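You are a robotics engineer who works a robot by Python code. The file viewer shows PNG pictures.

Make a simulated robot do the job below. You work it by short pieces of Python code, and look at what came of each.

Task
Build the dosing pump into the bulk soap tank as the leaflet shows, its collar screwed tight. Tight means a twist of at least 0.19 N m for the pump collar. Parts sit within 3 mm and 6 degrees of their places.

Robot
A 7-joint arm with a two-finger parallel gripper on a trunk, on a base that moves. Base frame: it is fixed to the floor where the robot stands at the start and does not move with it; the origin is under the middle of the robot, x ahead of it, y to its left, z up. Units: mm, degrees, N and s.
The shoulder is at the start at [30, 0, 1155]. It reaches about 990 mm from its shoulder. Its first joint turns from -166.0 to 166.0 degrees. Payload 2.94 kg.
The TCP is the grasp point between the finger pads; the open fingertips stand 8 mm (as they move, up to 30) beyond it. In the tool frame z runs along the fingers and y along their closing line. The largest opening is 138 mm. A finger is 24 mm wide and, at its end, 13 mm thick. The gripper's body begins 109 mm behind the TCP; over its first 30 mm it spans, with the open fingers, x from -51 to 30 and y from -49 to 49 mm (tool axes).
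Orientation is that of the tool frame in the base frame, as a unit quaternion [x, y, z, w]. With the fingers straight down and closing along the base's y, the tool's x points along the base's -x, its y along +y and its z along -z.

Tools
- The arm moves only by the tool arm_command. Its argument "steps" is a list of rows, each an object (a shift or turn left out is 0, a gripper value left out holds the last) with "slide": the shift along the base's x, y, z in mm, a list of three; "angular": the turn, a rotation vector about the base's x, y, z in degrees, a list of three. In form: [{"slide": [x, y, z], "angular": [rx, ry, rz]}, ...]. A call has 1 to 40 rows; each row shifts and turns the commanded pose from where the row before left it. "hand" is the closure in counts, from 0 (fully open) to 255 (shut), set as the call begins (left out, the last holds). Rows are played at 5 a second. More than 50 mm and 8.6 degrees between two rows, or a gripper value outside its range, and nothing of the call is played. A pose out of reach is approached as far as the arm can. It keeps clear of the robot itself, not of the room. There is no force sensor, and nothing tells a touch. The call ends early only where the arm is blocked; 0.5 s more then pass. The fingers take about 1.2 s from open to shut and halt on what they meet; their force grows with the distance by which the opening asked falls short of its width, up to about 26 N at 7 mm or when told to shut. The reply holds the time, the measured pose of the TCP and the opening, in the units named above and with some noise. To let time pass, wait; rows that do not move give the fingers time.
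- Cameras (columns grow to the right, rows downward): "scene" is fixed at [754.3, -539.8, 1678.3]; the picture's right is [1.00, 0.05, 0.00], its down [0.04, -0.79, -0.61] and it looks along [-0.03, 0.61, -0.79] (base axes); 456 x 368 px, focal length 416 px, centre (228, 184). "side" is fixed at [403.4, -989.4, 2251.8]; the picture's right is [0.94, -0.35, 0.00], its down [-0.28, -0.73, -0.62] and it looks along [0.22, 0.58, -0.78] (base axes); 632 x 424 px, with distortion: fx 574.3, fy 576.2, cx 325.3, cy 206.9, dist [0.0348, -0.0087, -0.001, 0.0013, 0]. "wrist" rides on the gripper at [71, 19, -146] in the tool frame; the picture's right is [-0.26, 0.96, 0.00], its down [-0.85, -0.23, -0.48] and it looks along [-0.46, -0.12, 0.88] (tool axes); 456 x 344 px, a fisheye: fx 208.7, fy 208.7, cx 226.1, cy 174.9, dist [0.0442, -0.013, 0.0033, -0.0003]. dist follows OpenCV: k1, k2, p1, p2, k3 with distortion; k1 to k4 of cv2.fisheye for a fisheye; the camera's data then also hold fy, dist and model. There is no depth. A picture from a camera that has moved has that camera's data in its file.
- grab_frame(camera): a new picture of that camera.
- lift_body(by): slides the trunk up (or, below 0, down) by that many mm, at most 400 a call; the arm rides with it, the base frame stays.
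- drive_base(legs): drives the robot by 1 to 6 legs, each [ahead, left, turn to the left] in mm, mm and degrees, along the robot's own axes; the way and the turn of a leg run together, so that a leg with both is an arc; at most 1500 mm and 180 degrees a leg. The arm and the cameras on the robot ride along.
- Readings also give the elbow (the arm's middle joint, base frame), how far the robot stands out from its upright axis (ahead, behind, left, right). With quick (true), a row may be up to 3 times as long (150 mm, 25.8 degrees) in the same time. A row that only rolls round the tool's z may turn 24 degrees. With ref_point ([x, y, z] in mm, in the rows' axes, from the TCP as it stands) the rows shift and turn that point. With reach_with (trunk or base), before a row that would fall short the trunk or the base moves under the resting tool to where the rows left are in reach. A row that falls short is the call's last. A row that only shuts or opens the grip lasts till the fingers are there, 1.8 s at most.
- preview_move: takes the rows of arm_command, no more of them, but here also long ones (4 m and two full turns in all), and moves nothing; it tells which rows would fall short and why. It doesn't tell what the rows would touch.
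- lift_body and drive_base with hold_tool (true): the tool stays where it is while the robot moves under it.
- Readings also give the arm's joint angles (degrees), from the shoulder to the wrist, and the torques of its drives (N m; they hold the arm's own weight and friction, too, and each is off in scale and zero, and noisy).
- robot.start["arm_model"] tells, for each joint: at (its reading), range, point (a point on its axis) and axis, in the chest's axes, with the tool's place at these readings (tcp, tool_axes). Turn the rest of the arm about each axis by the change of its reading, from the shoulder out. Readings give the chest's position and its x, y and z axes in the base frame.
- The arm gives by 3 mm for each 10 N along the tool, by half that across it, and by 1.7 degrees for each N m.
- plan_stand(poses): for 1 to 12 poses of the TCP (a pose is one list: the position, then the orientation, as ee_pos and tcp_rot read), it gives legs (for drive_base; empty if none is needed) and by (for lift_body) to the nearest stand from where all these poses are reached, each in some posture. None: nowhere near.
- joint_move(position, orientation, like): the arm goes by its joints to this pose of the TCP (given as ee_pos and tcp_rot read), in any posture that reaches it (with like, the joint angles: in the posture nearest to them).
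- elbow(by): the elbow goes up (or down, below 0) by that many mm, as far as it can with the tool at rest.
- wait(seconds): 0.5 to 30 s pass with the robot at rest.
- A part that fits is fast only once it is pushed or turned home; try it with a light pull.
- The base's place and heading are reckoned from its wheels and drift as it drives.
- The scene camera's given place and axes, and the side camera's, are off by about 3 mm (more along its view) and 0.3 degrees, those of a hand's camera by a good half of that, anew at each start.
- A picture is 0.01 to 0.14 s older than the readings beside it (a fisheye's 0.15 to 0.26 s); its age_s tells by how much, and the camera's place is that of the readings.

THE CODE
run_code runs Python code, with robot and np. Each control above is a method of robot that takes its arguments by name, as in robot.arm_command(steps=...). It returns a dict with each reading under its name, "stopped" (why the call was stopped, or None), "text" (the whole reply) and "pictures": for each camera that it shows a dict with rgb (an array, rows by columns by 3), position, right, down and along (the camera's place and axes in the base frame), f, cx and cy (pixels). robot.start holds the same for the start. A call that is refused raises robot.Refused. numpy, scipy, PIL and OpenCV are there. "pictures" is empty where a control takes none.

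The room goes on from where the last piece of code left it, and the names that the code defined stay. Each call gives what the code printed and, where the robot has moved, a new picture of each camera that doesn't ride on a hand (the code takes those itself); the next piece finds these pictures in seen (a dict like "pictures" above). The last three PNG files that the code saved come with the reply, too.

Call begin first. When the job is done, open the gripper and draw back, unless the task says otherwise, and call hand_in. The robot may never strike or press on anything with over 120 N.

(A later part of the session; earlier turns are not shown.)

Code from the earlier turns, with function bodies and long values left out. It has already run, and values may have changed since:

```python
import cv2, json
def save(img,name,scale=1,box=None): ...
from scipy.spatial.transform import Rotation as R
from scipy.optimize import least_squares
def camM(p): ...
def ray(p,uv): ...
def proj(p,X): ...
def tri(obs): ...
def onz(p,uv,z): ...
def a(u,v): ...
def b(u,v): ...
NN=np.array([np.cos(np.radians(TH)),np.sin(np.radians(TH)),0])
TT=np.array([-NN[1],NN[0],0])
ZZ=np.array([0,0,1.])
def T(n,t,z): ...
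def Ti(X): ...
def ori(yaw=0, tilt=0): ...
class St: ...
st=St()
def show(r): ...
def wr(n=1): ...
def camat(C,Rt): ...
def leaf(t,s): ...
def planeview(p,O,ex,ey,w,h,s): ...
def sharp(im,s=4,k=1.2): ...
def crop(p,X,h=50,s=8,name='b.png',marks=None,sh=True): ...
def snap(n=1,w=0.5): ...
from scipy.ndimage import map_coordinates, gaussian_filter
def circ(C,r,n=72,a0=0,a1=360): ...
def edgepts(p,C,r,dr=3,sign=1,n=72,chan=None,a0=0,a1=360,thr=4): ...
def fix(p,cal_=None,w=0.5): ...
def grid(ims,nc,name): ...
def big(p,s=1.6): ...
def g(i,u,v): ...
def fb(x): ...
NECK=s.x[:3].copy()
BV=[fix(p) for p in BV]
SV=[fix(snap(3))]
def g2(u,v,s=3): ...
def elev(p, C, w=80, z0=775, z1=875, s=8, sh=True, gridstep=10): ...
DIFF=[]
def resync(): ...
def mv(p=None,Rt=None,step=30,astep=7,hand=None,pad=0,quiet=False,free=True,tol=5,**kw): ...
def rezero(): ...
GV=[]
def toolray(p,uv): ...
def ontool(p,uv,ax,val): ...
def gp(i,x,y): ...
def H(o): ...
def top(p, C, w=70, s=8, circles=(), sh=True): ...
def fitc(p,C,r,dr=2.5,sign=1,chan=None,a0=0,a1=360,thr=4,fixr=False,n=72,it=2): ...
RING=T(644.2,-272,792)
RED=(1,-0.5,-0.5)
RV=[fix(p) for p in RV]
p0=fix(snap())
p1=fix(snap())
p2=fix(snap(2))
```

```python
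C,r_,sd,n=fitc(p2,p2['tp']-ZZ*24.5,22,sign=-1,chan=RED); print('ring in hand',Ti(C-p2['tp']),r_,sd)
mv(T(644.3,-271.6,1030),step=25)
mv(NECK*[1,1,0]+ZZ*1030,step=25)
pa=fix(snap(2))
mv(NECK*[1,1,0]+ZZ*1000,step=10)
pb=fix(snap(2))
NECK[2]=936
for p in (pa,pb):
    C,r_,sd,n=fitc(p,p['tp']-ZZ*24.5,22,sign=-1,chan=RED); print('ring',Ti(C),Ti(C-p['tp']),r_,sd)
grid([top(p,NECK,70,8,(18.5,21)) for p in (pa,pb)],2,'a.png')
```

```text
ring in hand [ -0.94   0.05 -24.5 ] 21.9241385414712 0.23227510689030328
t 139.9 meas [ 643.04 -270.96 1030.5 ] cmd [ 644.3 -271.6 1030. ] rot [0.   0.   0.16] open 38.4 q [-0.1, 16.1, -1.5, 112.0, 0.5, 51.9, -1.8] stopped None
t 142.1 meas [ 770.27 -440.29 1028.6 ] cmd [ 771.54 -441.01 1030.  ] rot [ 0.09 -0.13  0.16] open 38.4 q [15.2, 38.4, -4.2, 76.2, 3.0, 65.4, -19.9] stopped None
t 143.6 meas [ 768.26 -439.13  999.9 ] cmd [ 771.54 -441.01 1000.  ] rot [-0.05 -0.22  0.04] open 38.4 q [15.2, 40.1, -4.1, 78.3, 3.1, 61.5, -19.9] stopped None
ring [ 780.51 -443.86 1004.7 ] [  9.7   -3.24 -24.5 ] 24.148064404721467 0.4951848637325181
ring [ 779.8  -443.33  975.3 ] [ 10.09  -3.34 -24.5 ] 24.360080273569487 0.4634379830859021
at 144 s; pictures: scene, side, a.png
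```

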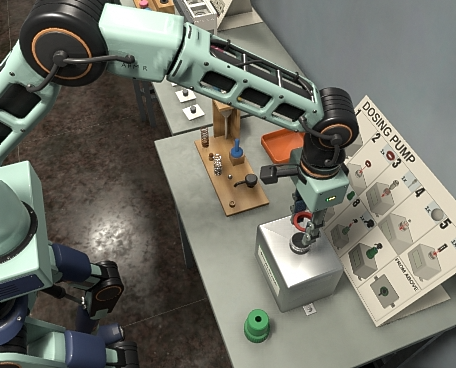

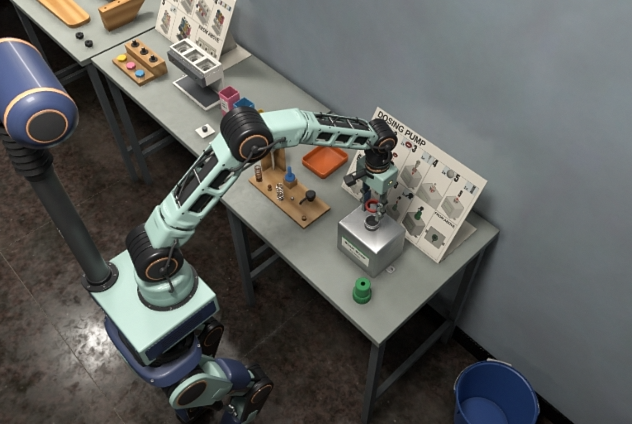

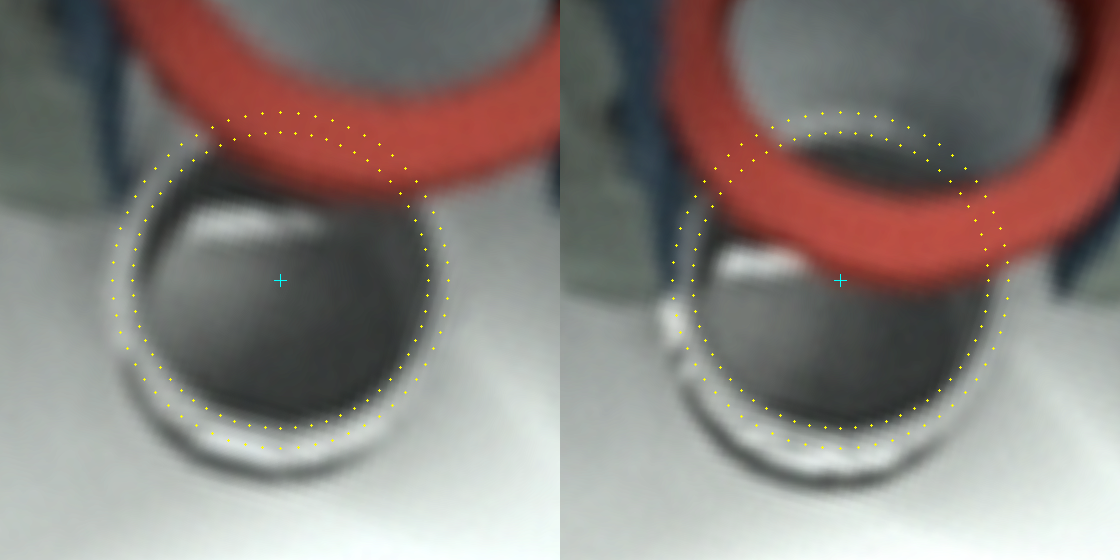

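```python
grid([crop(p,p['tp']-ZZ*15,60,5.5,None) for p in (p2,pb)],2,'a.png')
save(seen['scene']['rgb'],'b.png',10,(265,180,345,260))
save(seen['side']['rgb'],'c.png',12,(340,170,405,235))
print(st.last['text'])
```

```text
clock: 143.6
ee_pos: [878.4, -107.1, 999.9]
tcp_rot: [-0.198, 0.98, 0.0, 0.002]
opening: 38.4
joint angles: [15.2, 40.1, -4.1, 78.3, 3.1, 61.5, -19.9]
joint torques: [0.25, -23.58, -0.19, -7.6, -0.01, 0.07, -0.07]
elbow: [555.1, -125.7, 1409.7]
joints allow a turn about the tool's z of: [220.0, -180.0]
trunk travel left (down, up): [-375.0, 79.0]
robot x, y, heading: [273.6, -167.8, 22.7]
stands out: [636.0, 283.0, 283.0, 283.0]
chest position: [272.2, -169.2, 1154.7]
chest axes: [[0.9218, 0.3876, 0.0001], [-0.3876, 0.9218, 0.0], [-0.0002, 0.0, 1.0]]
at 144 s; pictures: a.png, b.png, c.png
```

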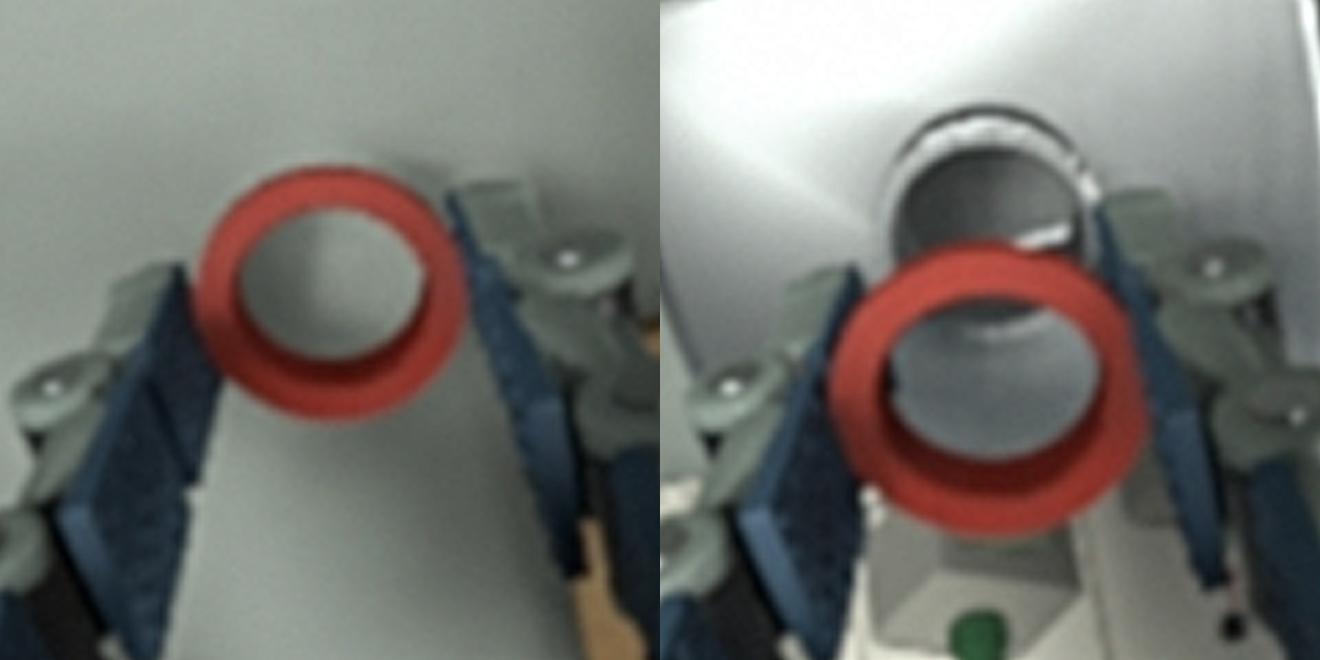

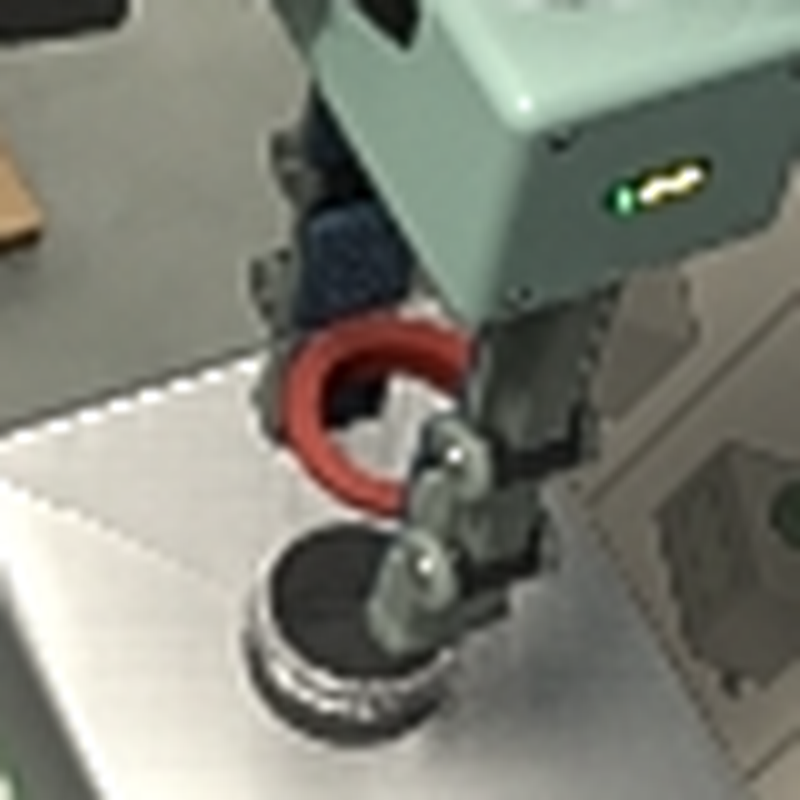

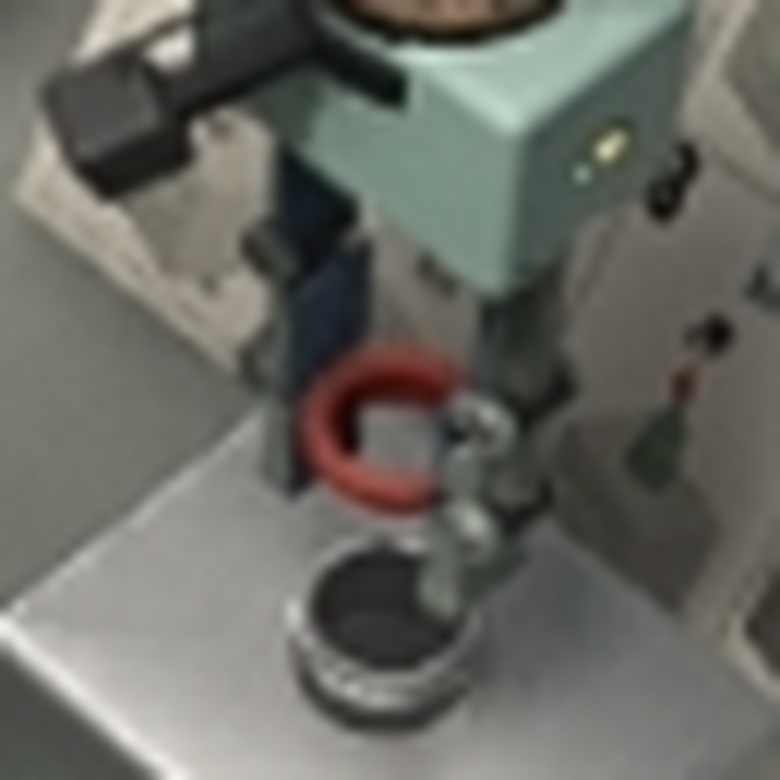

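```python
def fit3(p,C,r,chan,sign,rv=(0,0),dr=3,it=4,a0=0,a1=360):
    x=np.r_[C,rv]
    g=p['rgb'].astype(float)@np.array(chan,float)
    for k in range(it):
        Rc=R.from_rotvec(np.radians(x[3])*NN+np.radians(x[4])*TT); e1,e2=Rc.apply(NN),Rc.apply(TT)
        rs=np.linspace(r-dr,r+dr,41); out=[]
        for a in np.radians(np.linspace(a0,a1,72,endpoint=False)):
            uv=proj(p,x[:3]+rs[:,None]*(np.cos(a)*e1+np.sin(a)*e2)); v=map_coordinates(g,[uv[:,1],uv[:,0]],order=3)
            d=sign*np.gradient(gaussian_filter(v,1.5)); i=np.argmax(d)
            if 0<i<40: out.append(uv[i])
        D=ray(p,np.array(out))
        def f(x):
            nz=R.from_rotvec(np.radians(x[3])*NN+np.radians(x[4])*TT).apply(ZZ)
            Y=p['position']+D*(((x[:3]-p['position'])@nz)/(D@nz))[:,None]
            return np.linalg.norm(Y-x[:3],axis=1)-r
        s=least_squares(f,x,loss='soft_l1',f_scale=0.2); x=s.x
    return x,np.std(s.fun)
for p,z in ((p1,24.5),(p2,24.5),(pa,-3),(pb,-3)):
    x,sd=fit3(p,p['tp']-ZZ*z,21.9,RED,-1); print(Ti(x[:3]-p['tp']),x[3:],sd)
# finger profile from the picture with the fingers at 42.8 mm
grid([crop(p,p['tp']+p['tR'].apply([0,0,0]),75,5,None) for p in (GV[3],GV[6])],2,'a.png')
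save(SV[0]['rgb'][::-1,::-1],'b.png',8,(50,90,170,230))
```

```text
[ -1.36   0.14 -23.17] [-1.1   0.61] 0.18166849575603042
[ -1.03   0.09 -24.23] [-0.58  0.25] 0.22552018241338911
[-0.67  0.01  7.01] [ 0.55 -2.61] 0.3742241452058817
[-0.7   0.03  7.  ] [ 0.76 -3.69] 0.43458941893295994
at 144 s; pictures: a.png, b.png
```

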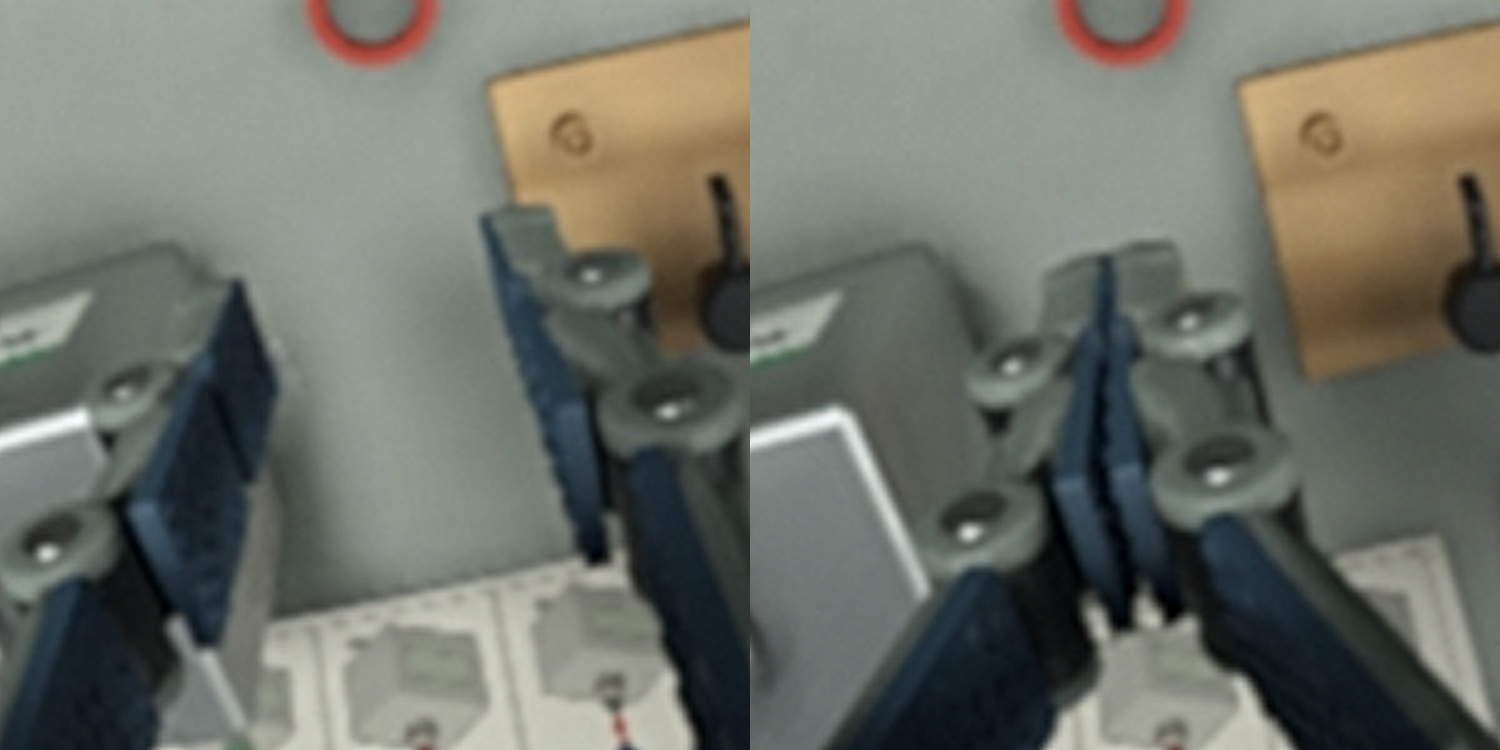

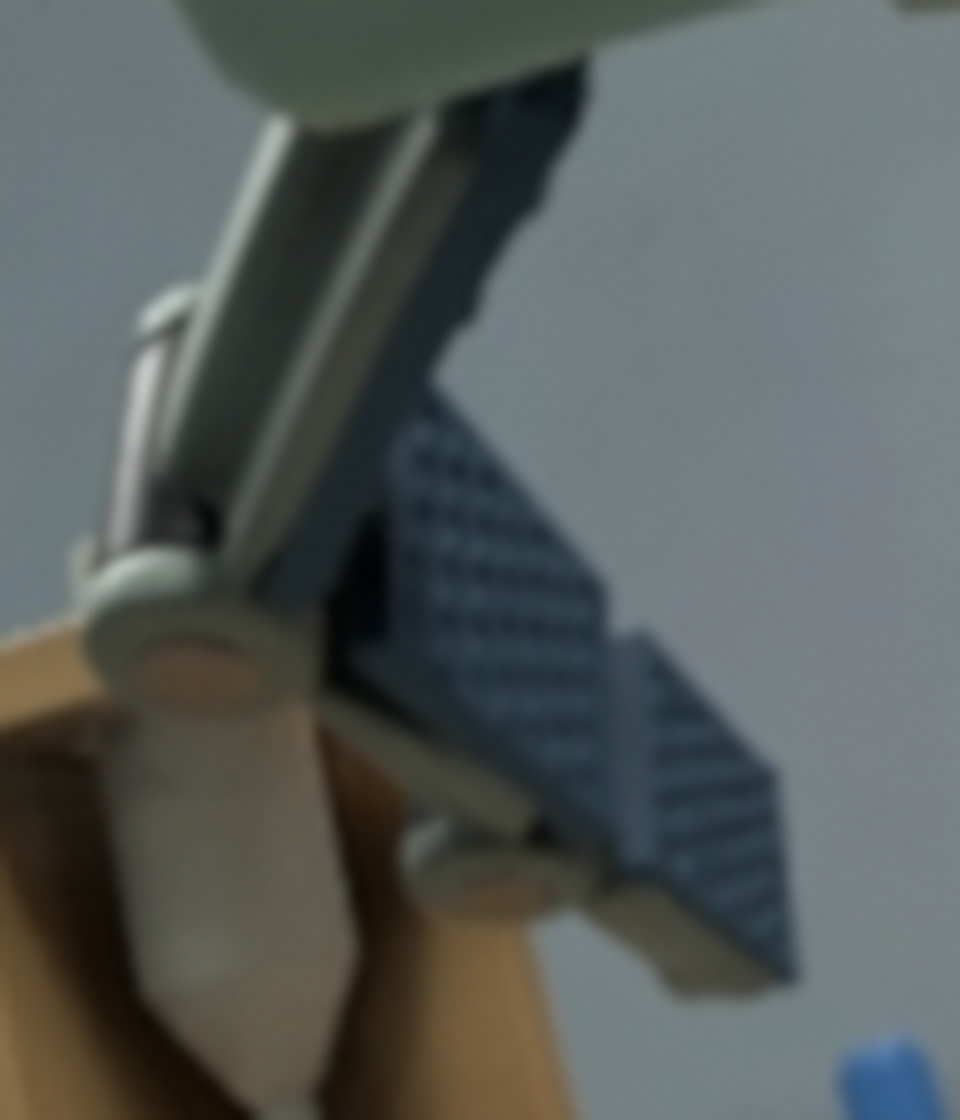

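```python
p=GV[3]; u,v=proj(p,p['tp']); u0,v0=round(u-75),round(v-75)
for nm,(x,y) in {'tip far':(278,390),'dist top far':(250,483),'mid top far':(218,645),'tip near':(238,281),'dist top near':(211,388),'mid top near':(158,505)}.items():
    uv=(u0+(x+.5)/5-.5,v0+(y+.5)/5-.5); print(nm,ontool(p,uv,0,11 if 'near' in nm else -11))
robot.wait(seconds=2)
pc=fix(snap(4))
x,sd=fit3(pc,pc['tp']+ZZ*7,21.9,RED,-1); print(Ti(x[:3]-pc['tp']),x[3:],sd,pc['open'])
crop(pc,pc['tp'],50,11,'a.png',marks=[(circ(x[:3],22),(255,255,0))]);
```

```text
tip far [-11.   -22.19  28.49]
dist top far [-11.   -24.03  -3.41]
mid top far [-11.   -24.02 -43.  ]
tip near [ 11.   -23.02  30.99]
dist top near [ 11.   -21.42 -12.55]
mid top near [ 11.   -23.77 -42.15]
[-0.61  0.02  6.8 ] [ 0.73 -3.71] 0.3801651672731145 38.4
a.png origin 175 118 scale 11
at 147 s; pictures: scene, side, a.png
```

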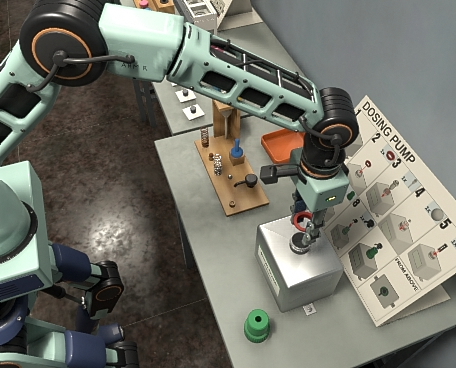

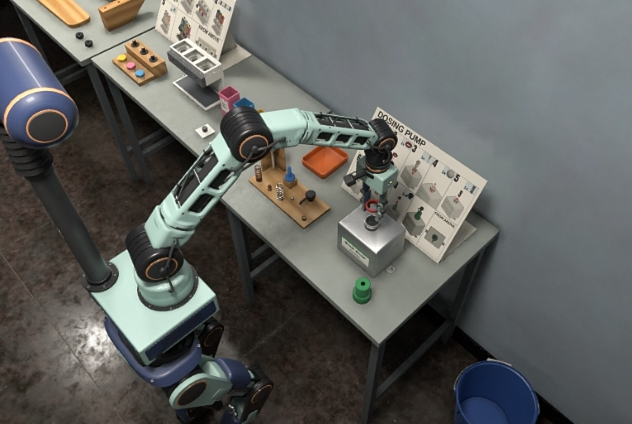

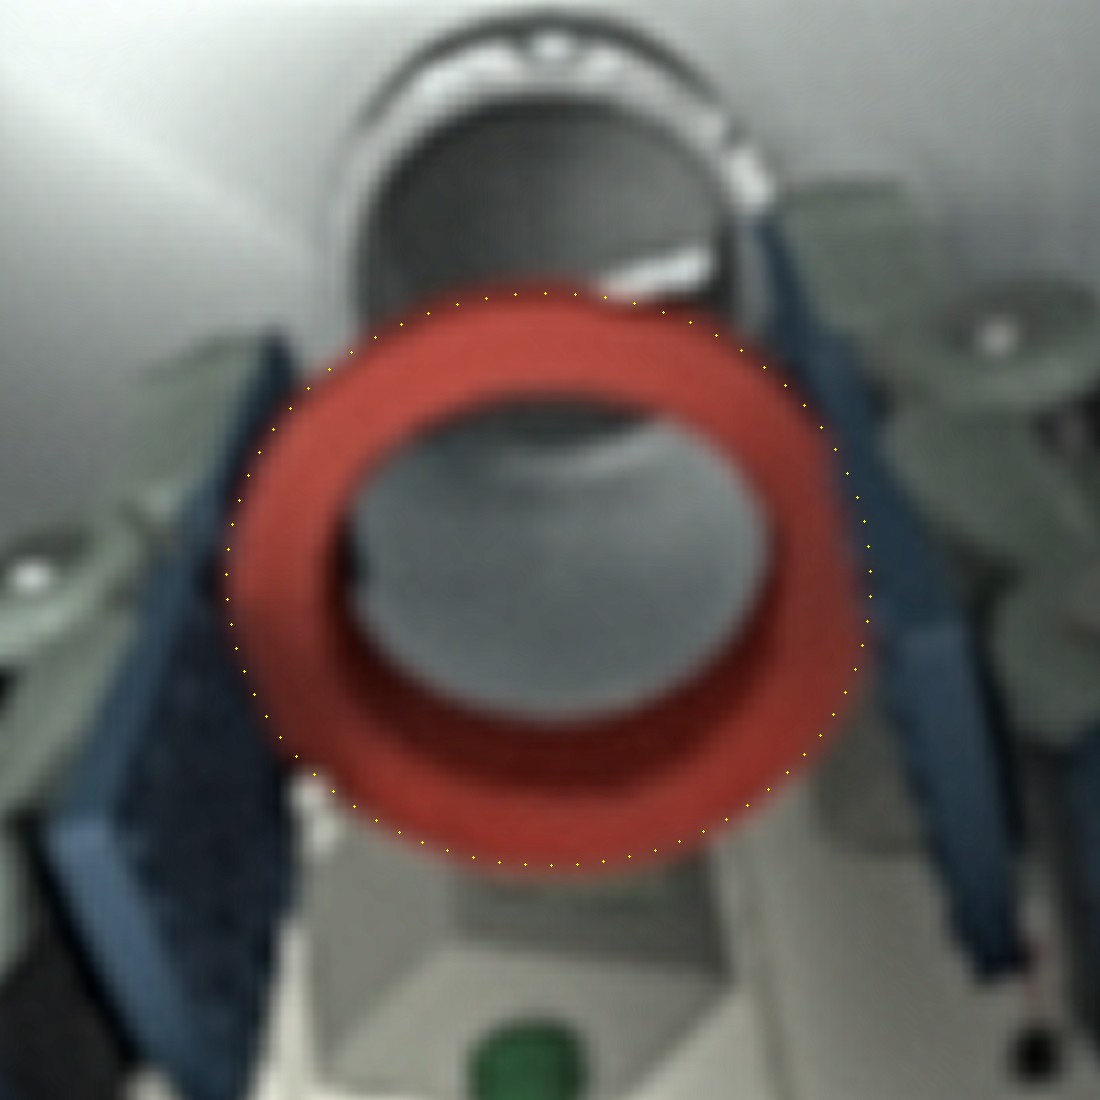

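```python
mv(T(644.3,-300,1000),step=15)
mv(T(644.3,-271.6,840),step=15)
mv(T(644.3,-271.6,814),step=5)
pc=fix(snap())
r=mv(hand=H(56),pad=4)
pd=fix(snap(2))
x,sd=fit3(pd,T(644,-271.6,792),21.9,RED,-1); print(Ti(x[:3]),x[3:],sd)
grid([crop(p,p['tp']-ZZ*15,60,5,None) for p in (pc,pd)],2,'a.png')
```

```text
t 149.6 meas [ 642.5  -300.13 1000.1 ] cmd [ 644.3 -300.  1000. ] rot [0.02 0.11 0.04] open 38.4 q [2.8, 19.0, -2.6, 113.6, 1.2, 47.5, -6.2] stopped None
t 152.3 meas [ 644.85 -272.59  841.  ] cmd [ 644.3 -271.6  840. ] rot [0.16 0.2  0.04] open 38.4 q [0.3, 38.6, -1.4, 116.5, 2.1, 25.1, -3.4] stopped None
t 154.0 meas [ 645.38 -272.38  814.6 ] cmd [ 644.3 -271.6  814. ] rot [0.16 0.2  0.04] open 38.4 q [0.4, 42.2, -1.2, 115.8, 2.2, 22.2, -3.4] stopped None
t 155.9 meas [ 645.25 -272.43  814.6 ] cmd [ 644.3 -271.6  814. ] rot [0.16 0.2  0.04] open 55.5 q [0.4, 42.2, -1.2, 115.8, 2.2, 22.2, -3.4] stopped None
[ 643.74 -276.24  792.21] [-1.35  0.51] 0.15925815088951759
at 156 s; pictures: scene, side, a.png
```

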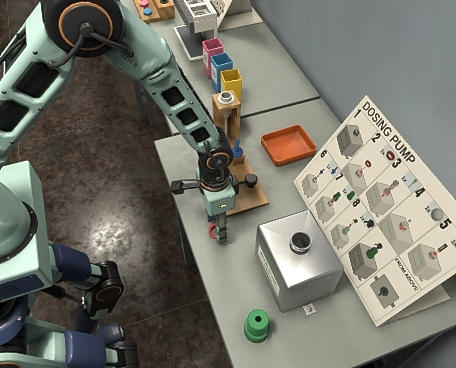

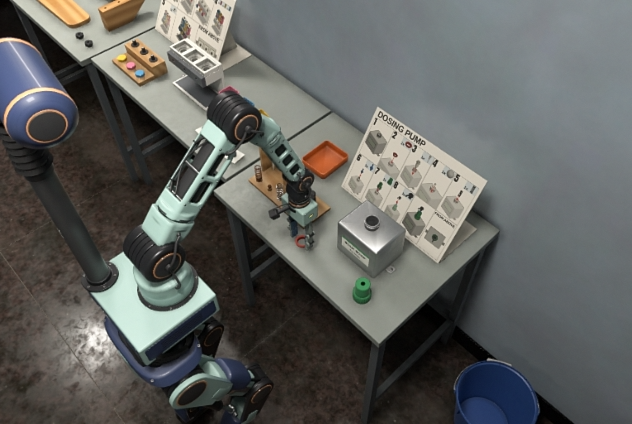

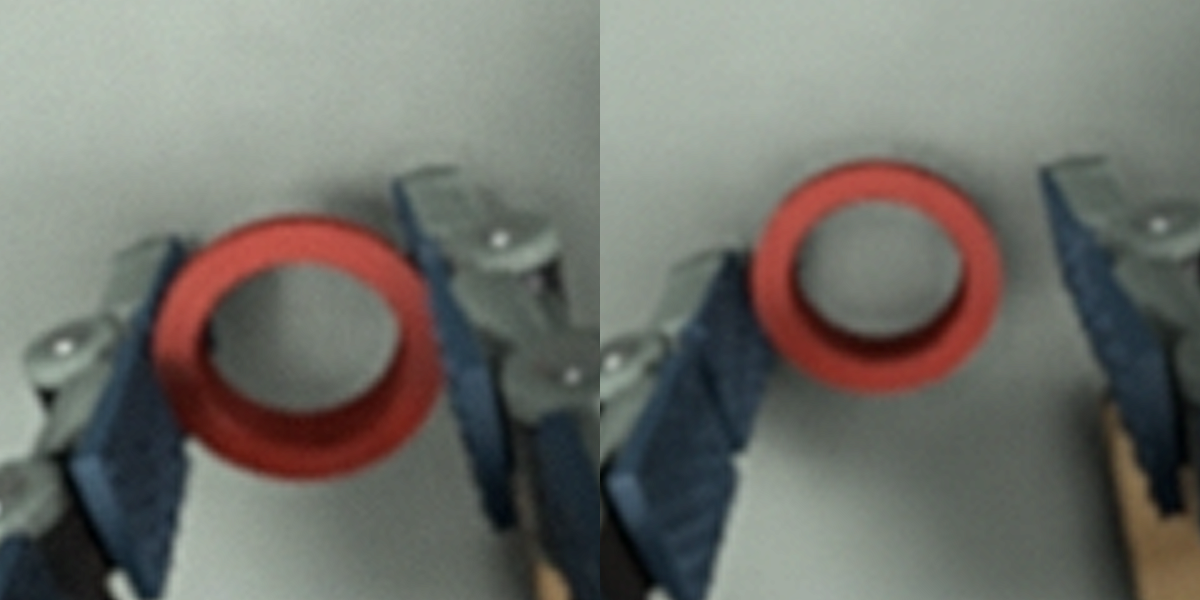

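```python
mv(T(643.6,-275.8,816),step=3)
r=mv(hand=H(41.8),pad=4)
def ringin():
    p=fix(snap()); x,sd=fit3(p,p['tp']-ZZ*23,21.9,RED,-1); print('  ring in hand',Ti(x[:3]-p['tp']),x[3:],round(sd,2),p['open']); return p
ringin()
mv(T(643.6,-275.8,826),step=4); ringin()
robot.wait(seconds=4); ringin()
mv(T(643.6,-275.8,880),step=8); ringin()
mv(T(643.6,-275.8,940),step=8); p=ringin()
crop(p,p['tp']-ZZ*15,60,5,'a.png');
```

```text
t 157.2 meas [ 642.65 -275.24  816.2 ] cmd [ 643.6 -275.8  816. ] rot [0.16 0.2  0.04] open 55.5 q [1.0, 41.8, -1.1, 116.0, 2.1, 22.3, -3.9] stopped None
t 158.6 meas [ 642.71 -275.38  816.2 ] cmd [ 643.6 -275.8  816. ] rot [0.16 0.2  0.04] open 43.1 q [1.0, 41.9, -1.1, 116.0, 2.1, 22.3, -3.9] stopped None
  ring in hand [ -0.09   0.2  -24.15] [-1.24 -0.18] 0.18 43.1
t 160.2 meas [ 643.1  -276.52  825.5 ] cmd [ 643.6 -275.8  826. ] rot [0.16 0.2  0.04] open 43.1 q [0.9, 40.4, -1.2, 116.4, 2.1, 23.3, -3.8] stopped None
  ring in hand [ -0.1    0.14 -24.35] [-0.88 -0.35] 0.15 43.1
  ring in hand [ -0.23   0.23 -24.  ] [-0.84 -0.33] 0.15 43.1
t 166.9 meas [ 644.48 -275.8   879.7 ] cmd [ 643.6 -275.8  880. ] rot [0.16 0.2  0.04] open 43.1 q [0.7, 32.9, -1.5, 117.0, 1.8, 30.2, -3.6] stopped None
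  ring in hand [  0.16   0.11 -25.11] [ 0.52 -0.16] 0.19 43.1
t 169.3 meas [ 642.77 -275.73  940.7 ] cmd [ 643.6 -275.8  940. ] rot [0.16 0.2  0.04] open 43.1 q [0.3, 25.3, -1.8, 116.4, 1.4, 38.5, -3.2] stopped None
  ring in hand [  0.08   0.15 -25.06] [0.64 0.18] 0.24 43.1
a.png origin 165 101 scale 5
at 170 s; pictures: scene, side, a.png
```

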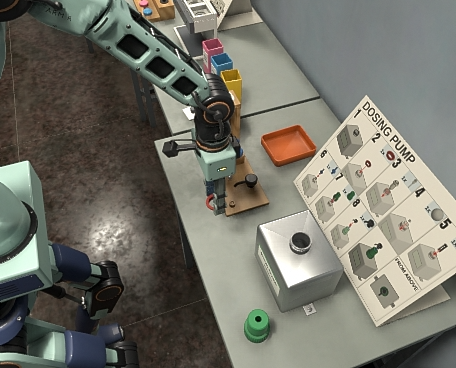

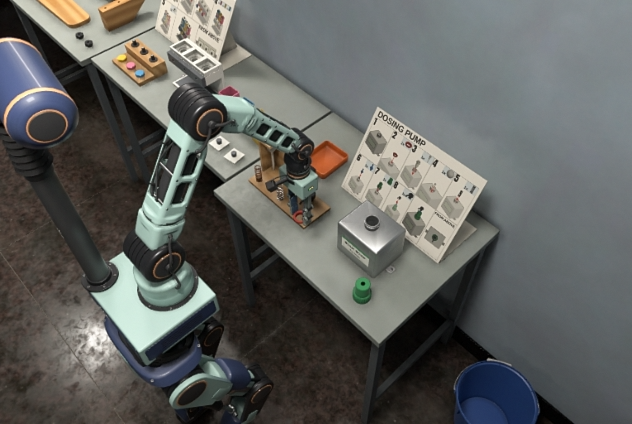

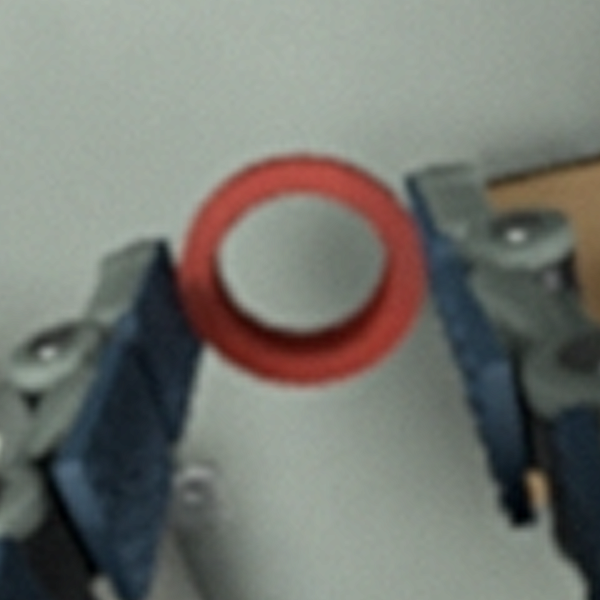

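```python
mv(T(643.6,-275.8,1000),step=8)
mv(NECK*[1,1,0]+ZZ*1000,step=10)
p=ringin(); rezero()
C,r_,sd,n=fitc(p,NECK,18.5,dr=2,a0=100,a1=260,thr=8,fixr=True,n=40); print('neck',Ti(C),r_,sd,n,'tp',Ti(p['tp']))
mv(NECK*[1,1,0]+ZZ*975,step=5)
q=ringin()
grid([top(x,NECK,70,8,(18.5,21)) for x in (p,q)],2,'a.png')
```

```text
t 171.8 meas [ 643.1  -275.22 1000.6 ] cmd [ 643.6 -275.8 1000. ] rot [0.16 0.2  0.04] open 43.1 q [0.1, 18.7, -2.0, 113.9, 1.0, 47.5, -2.8] stopped None
t 176.4 meas [ 771.3 -441.7 1002. ] cmd [ 771.54 -441.01 1000.  ] rot [ 0.09 -0.14  0.04] open 43.1 q [15.4, 40.3, -4.0, 77.7, 3.0, 61.9, -20.0] stopped None
  ring in hand [ -0.05   0.17 -24.94] [-2.07 -3.3 ] 0.23 43.1
rezero 20 [-0.37  0.11  0.1 ] [0.12 0.03 0.04] sd [1.22 0.46 0.79 0.08 0.15 0.08]
neck [ 770.94 -441.47  936.  ] 18.50028481634581 0.3402879027109771 40 tp [ 771.4  -441.4  1000.85]
t 178.5 meas [ 771.62 -440.43  975.6 ] cmd [ 771.54 -441.01  975.  ] rot [ 0.07 -0.25  0.04] open 43.1 q [15.4, 42.1, -3.9, 79.0, 3.1, 58.8, -20.0] stopped None
  ring in hand [ -0.02   0.2  -24.52] [-2.75 -1.77] 0.17 43.1
at 179 s; pictures: scene, side, a.png
```

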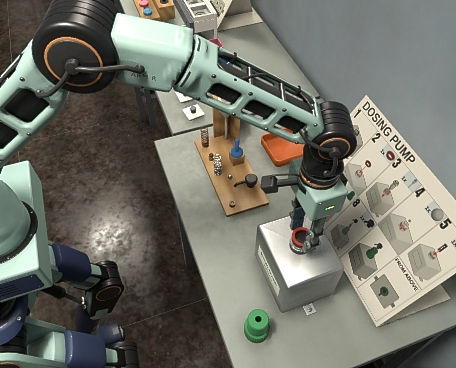

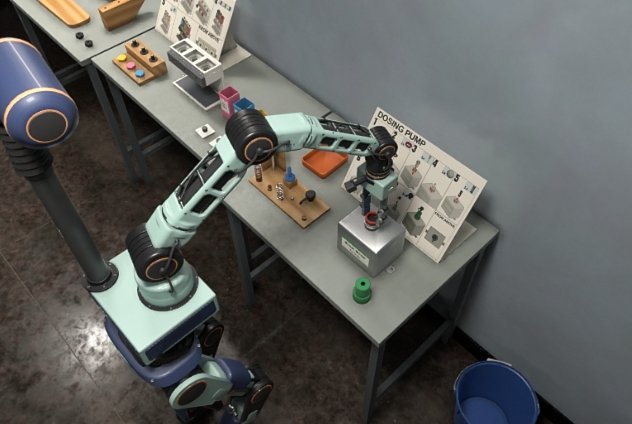

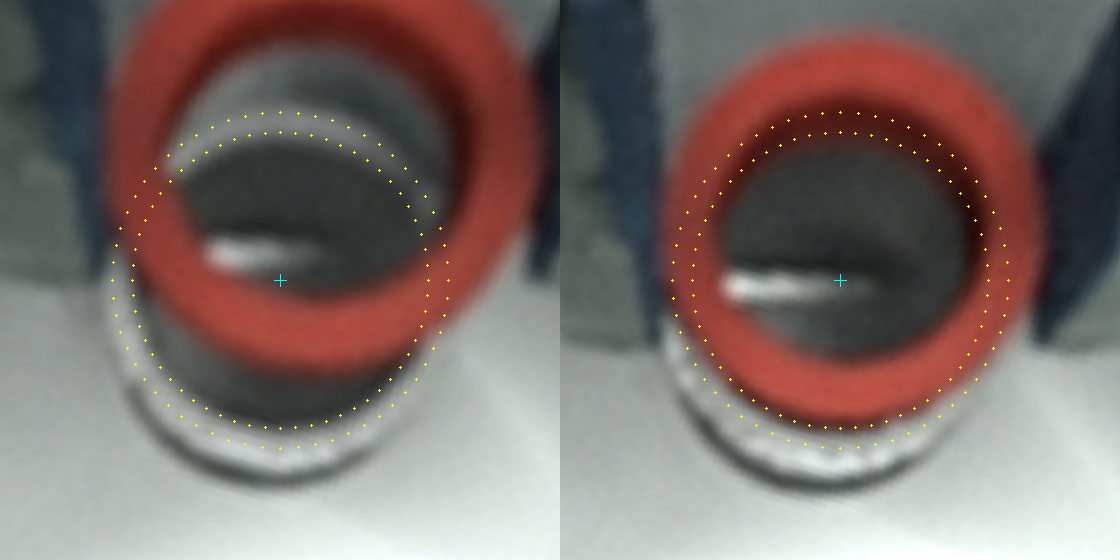

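```python
tgt=T(771.3,-441.3,0)
mv(tgt+ZZ*971.5,step=2); ringin()
mv(tgt+ZZ*968,step=1,free=False); ringin()
mv(tgt+ZZ*965.5,step=1,free=False); q=ringin()
crop(q,q['tp']-ZZ*25,50,8,'a.png');
```

```text
t 179.6 meas [ 772.37 -440.2   971.5 ] cmd [ 771.3 -441.3  971.5] rot [ 0.07 -0.25  0.04] open 43.1 q [15.4, 42.5, -3.8, 79.1, 3.1, 58.4, -20.0] stopped None
  ring in hand [  0.04   0.14 -24.26] [-1.32 -1.4 ] 0.16 43.1
t 181.2 meas [ 770.34 -441.41  968.9 ] cmd [ 771.3 -441.3  968. ] rot [ 0.09 -0.14  0.04] open 43.1 q [15.5, 42.8, -3.8, 79.1, 3.1, 58.2, -20.1] stopped None
  ring in hand [ -0.85   0.27 -22.09] [-3.67 -4.69] 0.15 43.1
t 182.5 meas [ 771.92 -440.23  967.3 ] cmd [ 771.3 -441.3  965.5] rot [ 0.07 -0.25  0.04] open 43.1 q [15.5, 42.8, -3.8, 79.4, 3.1, 57.7, -20.0] stopped None
  ring in hand [ -1.45   0.4  -20.58] [-5.89 -6.64] 0.16 43.1
a.png origin 175 106 scale 8
at 183 s; pictures: scene, side, a.png
```

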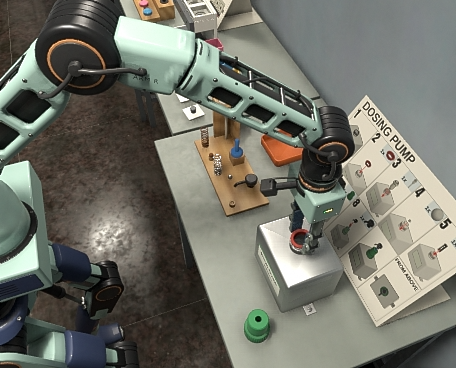

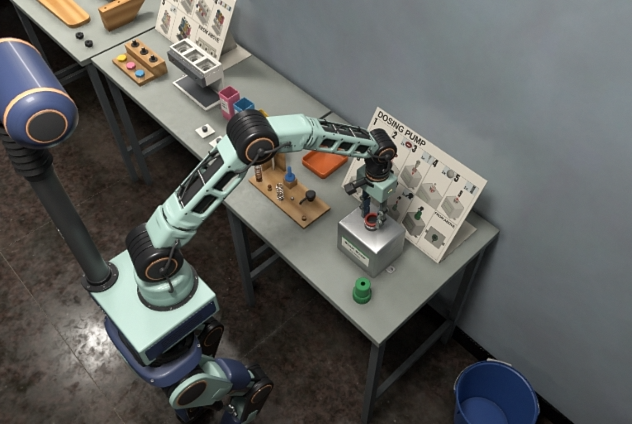

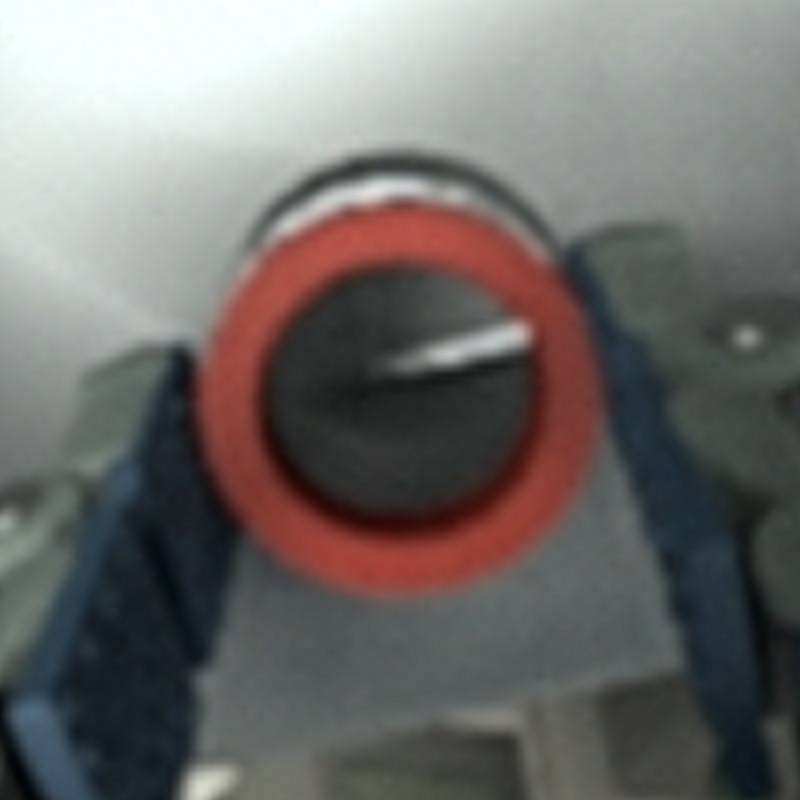

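```python
tgt=T(770.4,-440.5,0)
mv(tgt+ZZ*965.5,step=0.5,free=False); q=ringin()
mv(tgt+ZZ*963.5,step=1,free=False); q=ringin()
crop(q,q['tp']-ZZ*25,50,8,'a.png');
save(robot.grab_frame(camera='scene')['pictures']['scene']['rgb'],'b.png',14,(275,215,330,265))
```

```text
t 183.6 meas [ 771.92 -440.23  967.3 ] cmd [ 770.4 -440.5  965.5] rot [ 0.07 -0.25  0.04] open 43.1 q [15.5, 42.8, -3.8, 79.4, 3.1, 57.7, -20.0] stopped None
  ring in hand [ -1.48   0.42 -20.42] [-5.72 -5.86] 0.17 43.1
t 184.9 meas [ 770.99 -441.14  965.6 ] cmd [ 770.4 -440.5  963.5] rot [ 0.07 -0.25  0.04] open 43.1 q [15.5, 42.8, -3.8, 79.5, 3.1, 57.5, -20.0] stopped None
  ring in hand [ -1.41   0.36 -19.59] [-5.51 -6.96] 0.17 43.1
a.png origin 175 106 scale 8
at 185 s; pictures: scene, side, a.png, b.png
```

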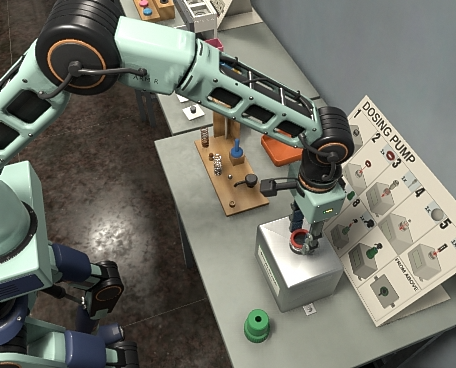

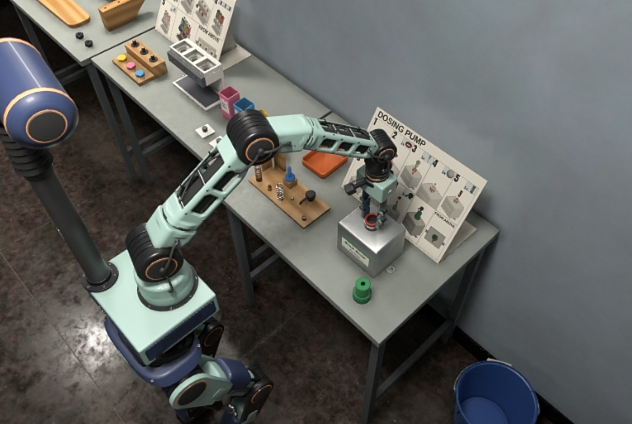

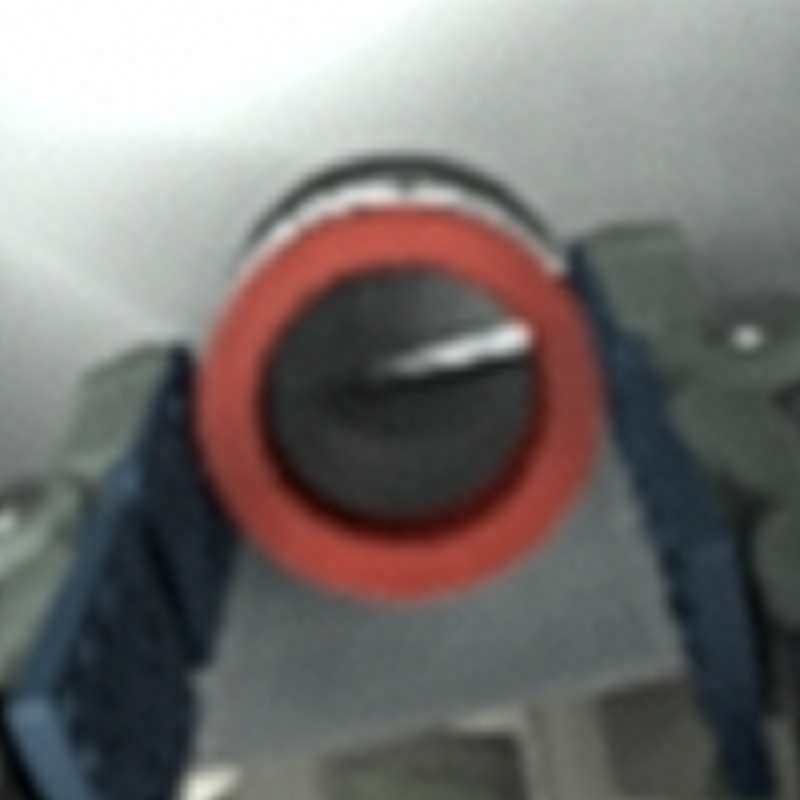

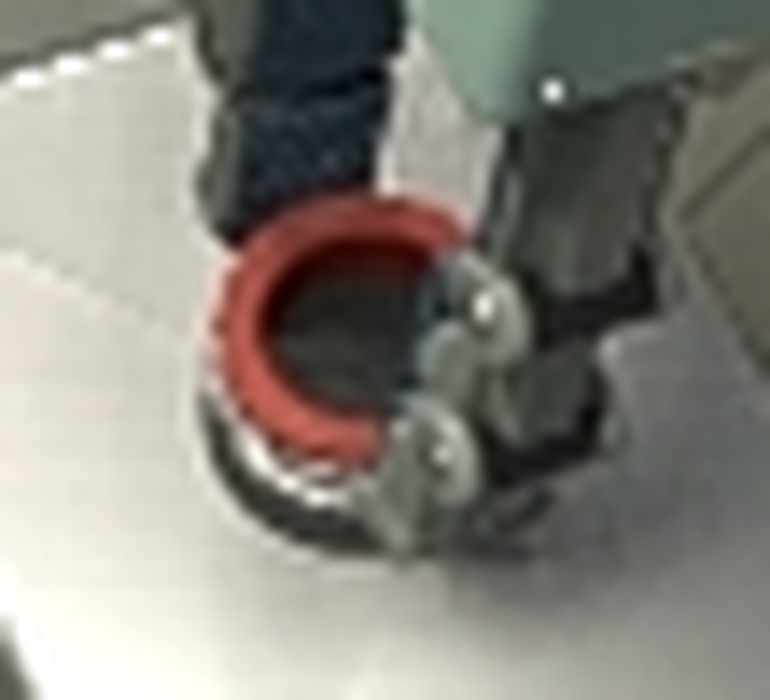

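```python
mv(T(770.4,-440.5,967),step=2,free=False); q=ringin()
mv(T(769,-439.3,966.5),step=1,free=False); q=ringin()
mv(hand=H(56),pad=3,free=False)
mv(T(771,-441,1000),step=8)
q=fix(snap(2))
x,sd=fit3(q,NECK+ZZ*4,21.9,RED,-1); print('ring',Ti(x[:3]),x[3:],sd)
grid([top(q,NECK+ZZ*4,70,8,(16,22))],1,'a.png')
save(robot.grab_frame(camera='scene')['pictures']['scene']['rgb'],'b.png',14,(275,215,330,265))
```

```text
t 186.1 meas [ 770.13 -441.65  966.9 ] cmd [ 770.4 -440.5  967. ] rot [ 0.07 -0.25  0.04] open 43.1 q [15.6, 42.7, -3.8, 79.5, 3.1, 57.8, -20.1] stopped None
  ring in hand [ -1.51   0.38 -19.4 ] [-5.73 -6.17] 0.17 43.1
t 187.1 meas [ 769.9 -440.9  967.7] cmd [ 769.  -439.3  966.5] rot [-0.18 -0.31  0.04] open 43.1 q [15.4, 42.3, -3.8, 80.1, 3.1, 57.4, -20.0] stopped None
  ring in hand [ -1.57   0.41 -18.95] [-6.24 -5.76] 0.14 43.1
t 188.7 meas [ 769.56 -440.43  967.3 ] cmd [ 769.  -439.3  966.5] rot [0.07 0.34 0.16] open 55.8 q [15.4, 42.7, -3.8, 79.5, 3.1, 58.1, -20.0] stopped None
t 190.2 meas [ 771.93 -441.75 1001.4 ] cmd [ 771. -441. 1000.] rot [0.07 0.34 0.16] open 55.8 q [15.5, 40.5, -3.9, 77.4, 2.9, 62.4, -19.9] stopped None
ring [ 771.85 -441.08  939.17] [-2.77  0.26] 0.16939108358396757
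at 191 s; pictures: scene, side, a.png, b.png
```

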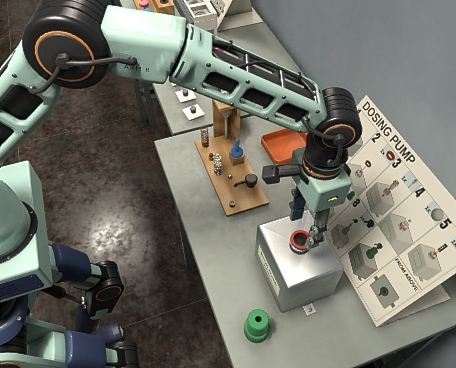

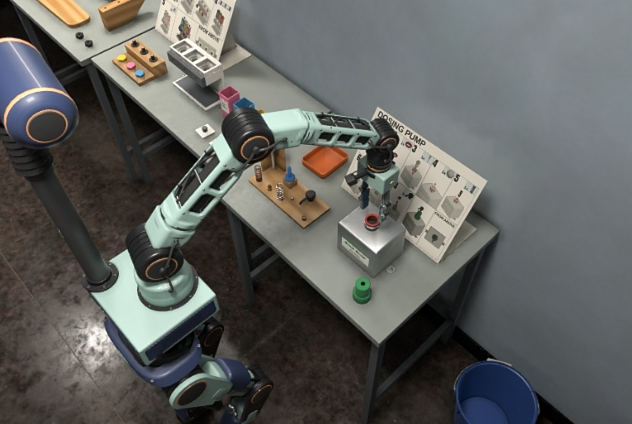

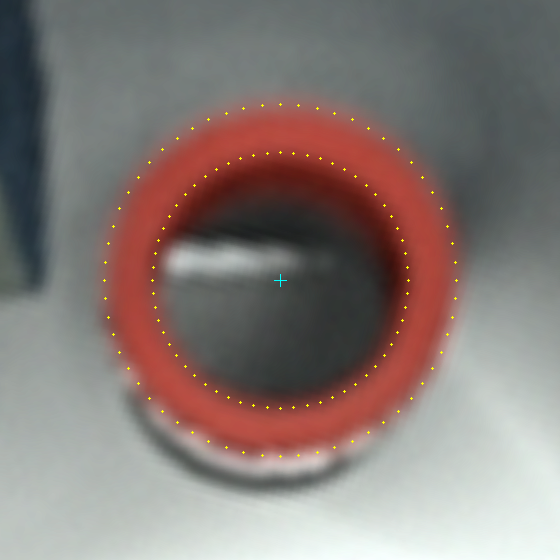

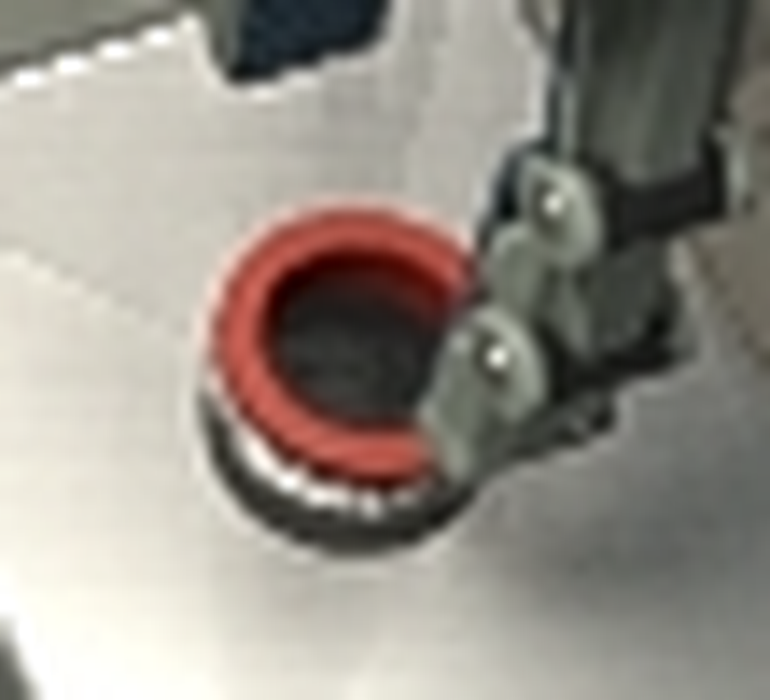

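```python
QV=[q]
mv(hand=H(90),quiet=True)
for yaw in (-70,70):
    mv(T(771.5,-441,1000),ori(yaw),astep=8.5); q=fix(snap(2)); QV.append(q)
for q in QV:
    x,sd=fit3(q,NECK+ZZ*4,21.9,RED,-1); print('ring',Ti(x[:3]),x[3:],sd, Ti(fitc(q,NECK+ZZ*3.5,22,sign=-1,chan=RED)[0]))
grid([top(q,NECK+ZZ*4,60,7,(16,22)) for q in QV],3,'a.png')
mv(T(760,-300,1040),ori(0),hand=H(70))
mv(T(771.8,9,1040))
PV=[]
for (n,t,z,yaw) in [(771.8,9,1015,0),(771.8,9,1015,-50),(771.8,9,1015,60),(815,-5,1015,0)]:
    mv(T(n,t,z),ori(yaw),astep=8.5,step=15); PV.append(fix(snap(2)))
BODY=T(771.8,9,954)
grid([top(q,BODY,60,6,(13,15)) for q in PV],4,'b.png')
```

```text
t 193.6 meas [ 772.33 -442.35  999.9 ] cmd [ 771.5 -441.  1000. ] rot [  0.07  -0.26 -70.19] open 89.5 q [6.1, 41.8, -19.1, 77.5, 14.2, 62.9, 43.1] stopped None
t 197.9 meas [ 772.21 -442.63  999.5 ] cmd [ 771.5 -441.  1000. ] rot [ 0.1  -0.14 70.2 ] open 89.5 q [25.6, 41.2, 12.0, 77.3, -8.8, 62.5, -82.5] stopped None
ring [ 771.85 -441.08  939.17] [-2.77  0.26] 0.16939108358396757 [ 771.73 -441.15  939.5 ]
ring [ 771.04 -440.48  936.39] [-1.19 -1.02] 0.25286624955433645 [ 771.03 -439.46  939.5 ]
ring [ 771.28 -440.5   939.57] [-1.08  1.23] 0.17429746061301943 [ 771.25 -440.53  939.5 ]
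t 200.9 meas [ 759.73 -301.24 1040.6 ] cmd [ 760. -300. 1040.] rot [-0.49 -0.13  0.04] open 69.8 q [2.8, 31.8, -1.6, 85.5, 0.6, 62.4, -4.4] stopped None
t 203.7 meas [ 771.95    6.79 1038.8 ] cmd [ 771.8    9.  1040. ] rot [-0.49 -0.13  0.16] open 69.8 q [-25.0, 44.1, 1.8, 64.2, -1.8, 71.7, 26.8] stopped None
t 204.5 meas [ 773.18    7.14 1014.1 ] cmd [ 771.8    9.  1015. ] rot [-0.49 -0.13  0.16] open 69.8 q [-24.9, 45.6, 1.8, 65.9, -1.8, 68.6, 26.7] stopped None
t 206.6 meas [ 773.44    8.01 1015.1 ] cmd [ 771.8    9.  1015. ] rot [ -0.12   0.02 -50.09] open 69.8 q [-30.4, 45.9, -8.5, 65.5, 6.4, 69.0, 72.3] stopped None
t 210.3 meas [ 772.15    7.79 1016.  ] cmd [ 771.8    9.  1015. ] rot [ 0.07 -0.26 60.07] open 69.8 q [-18.0, 46.0, 14.3, 66.2, -11.1, 68.9, -28.0] stopped None
t 212.8 meas [ 816.19   -5.63 1015.2 ] cmd [ 815.   -5. 1015.] rot [-0.4  -0.27 -0.2 ] open 69.8 q [-22.4, 52.4, 1.8, 53.0, -1.8, 74.5, 24.2] stopped None
at 213 s; pictures: scene, side, a.png, b.png
```

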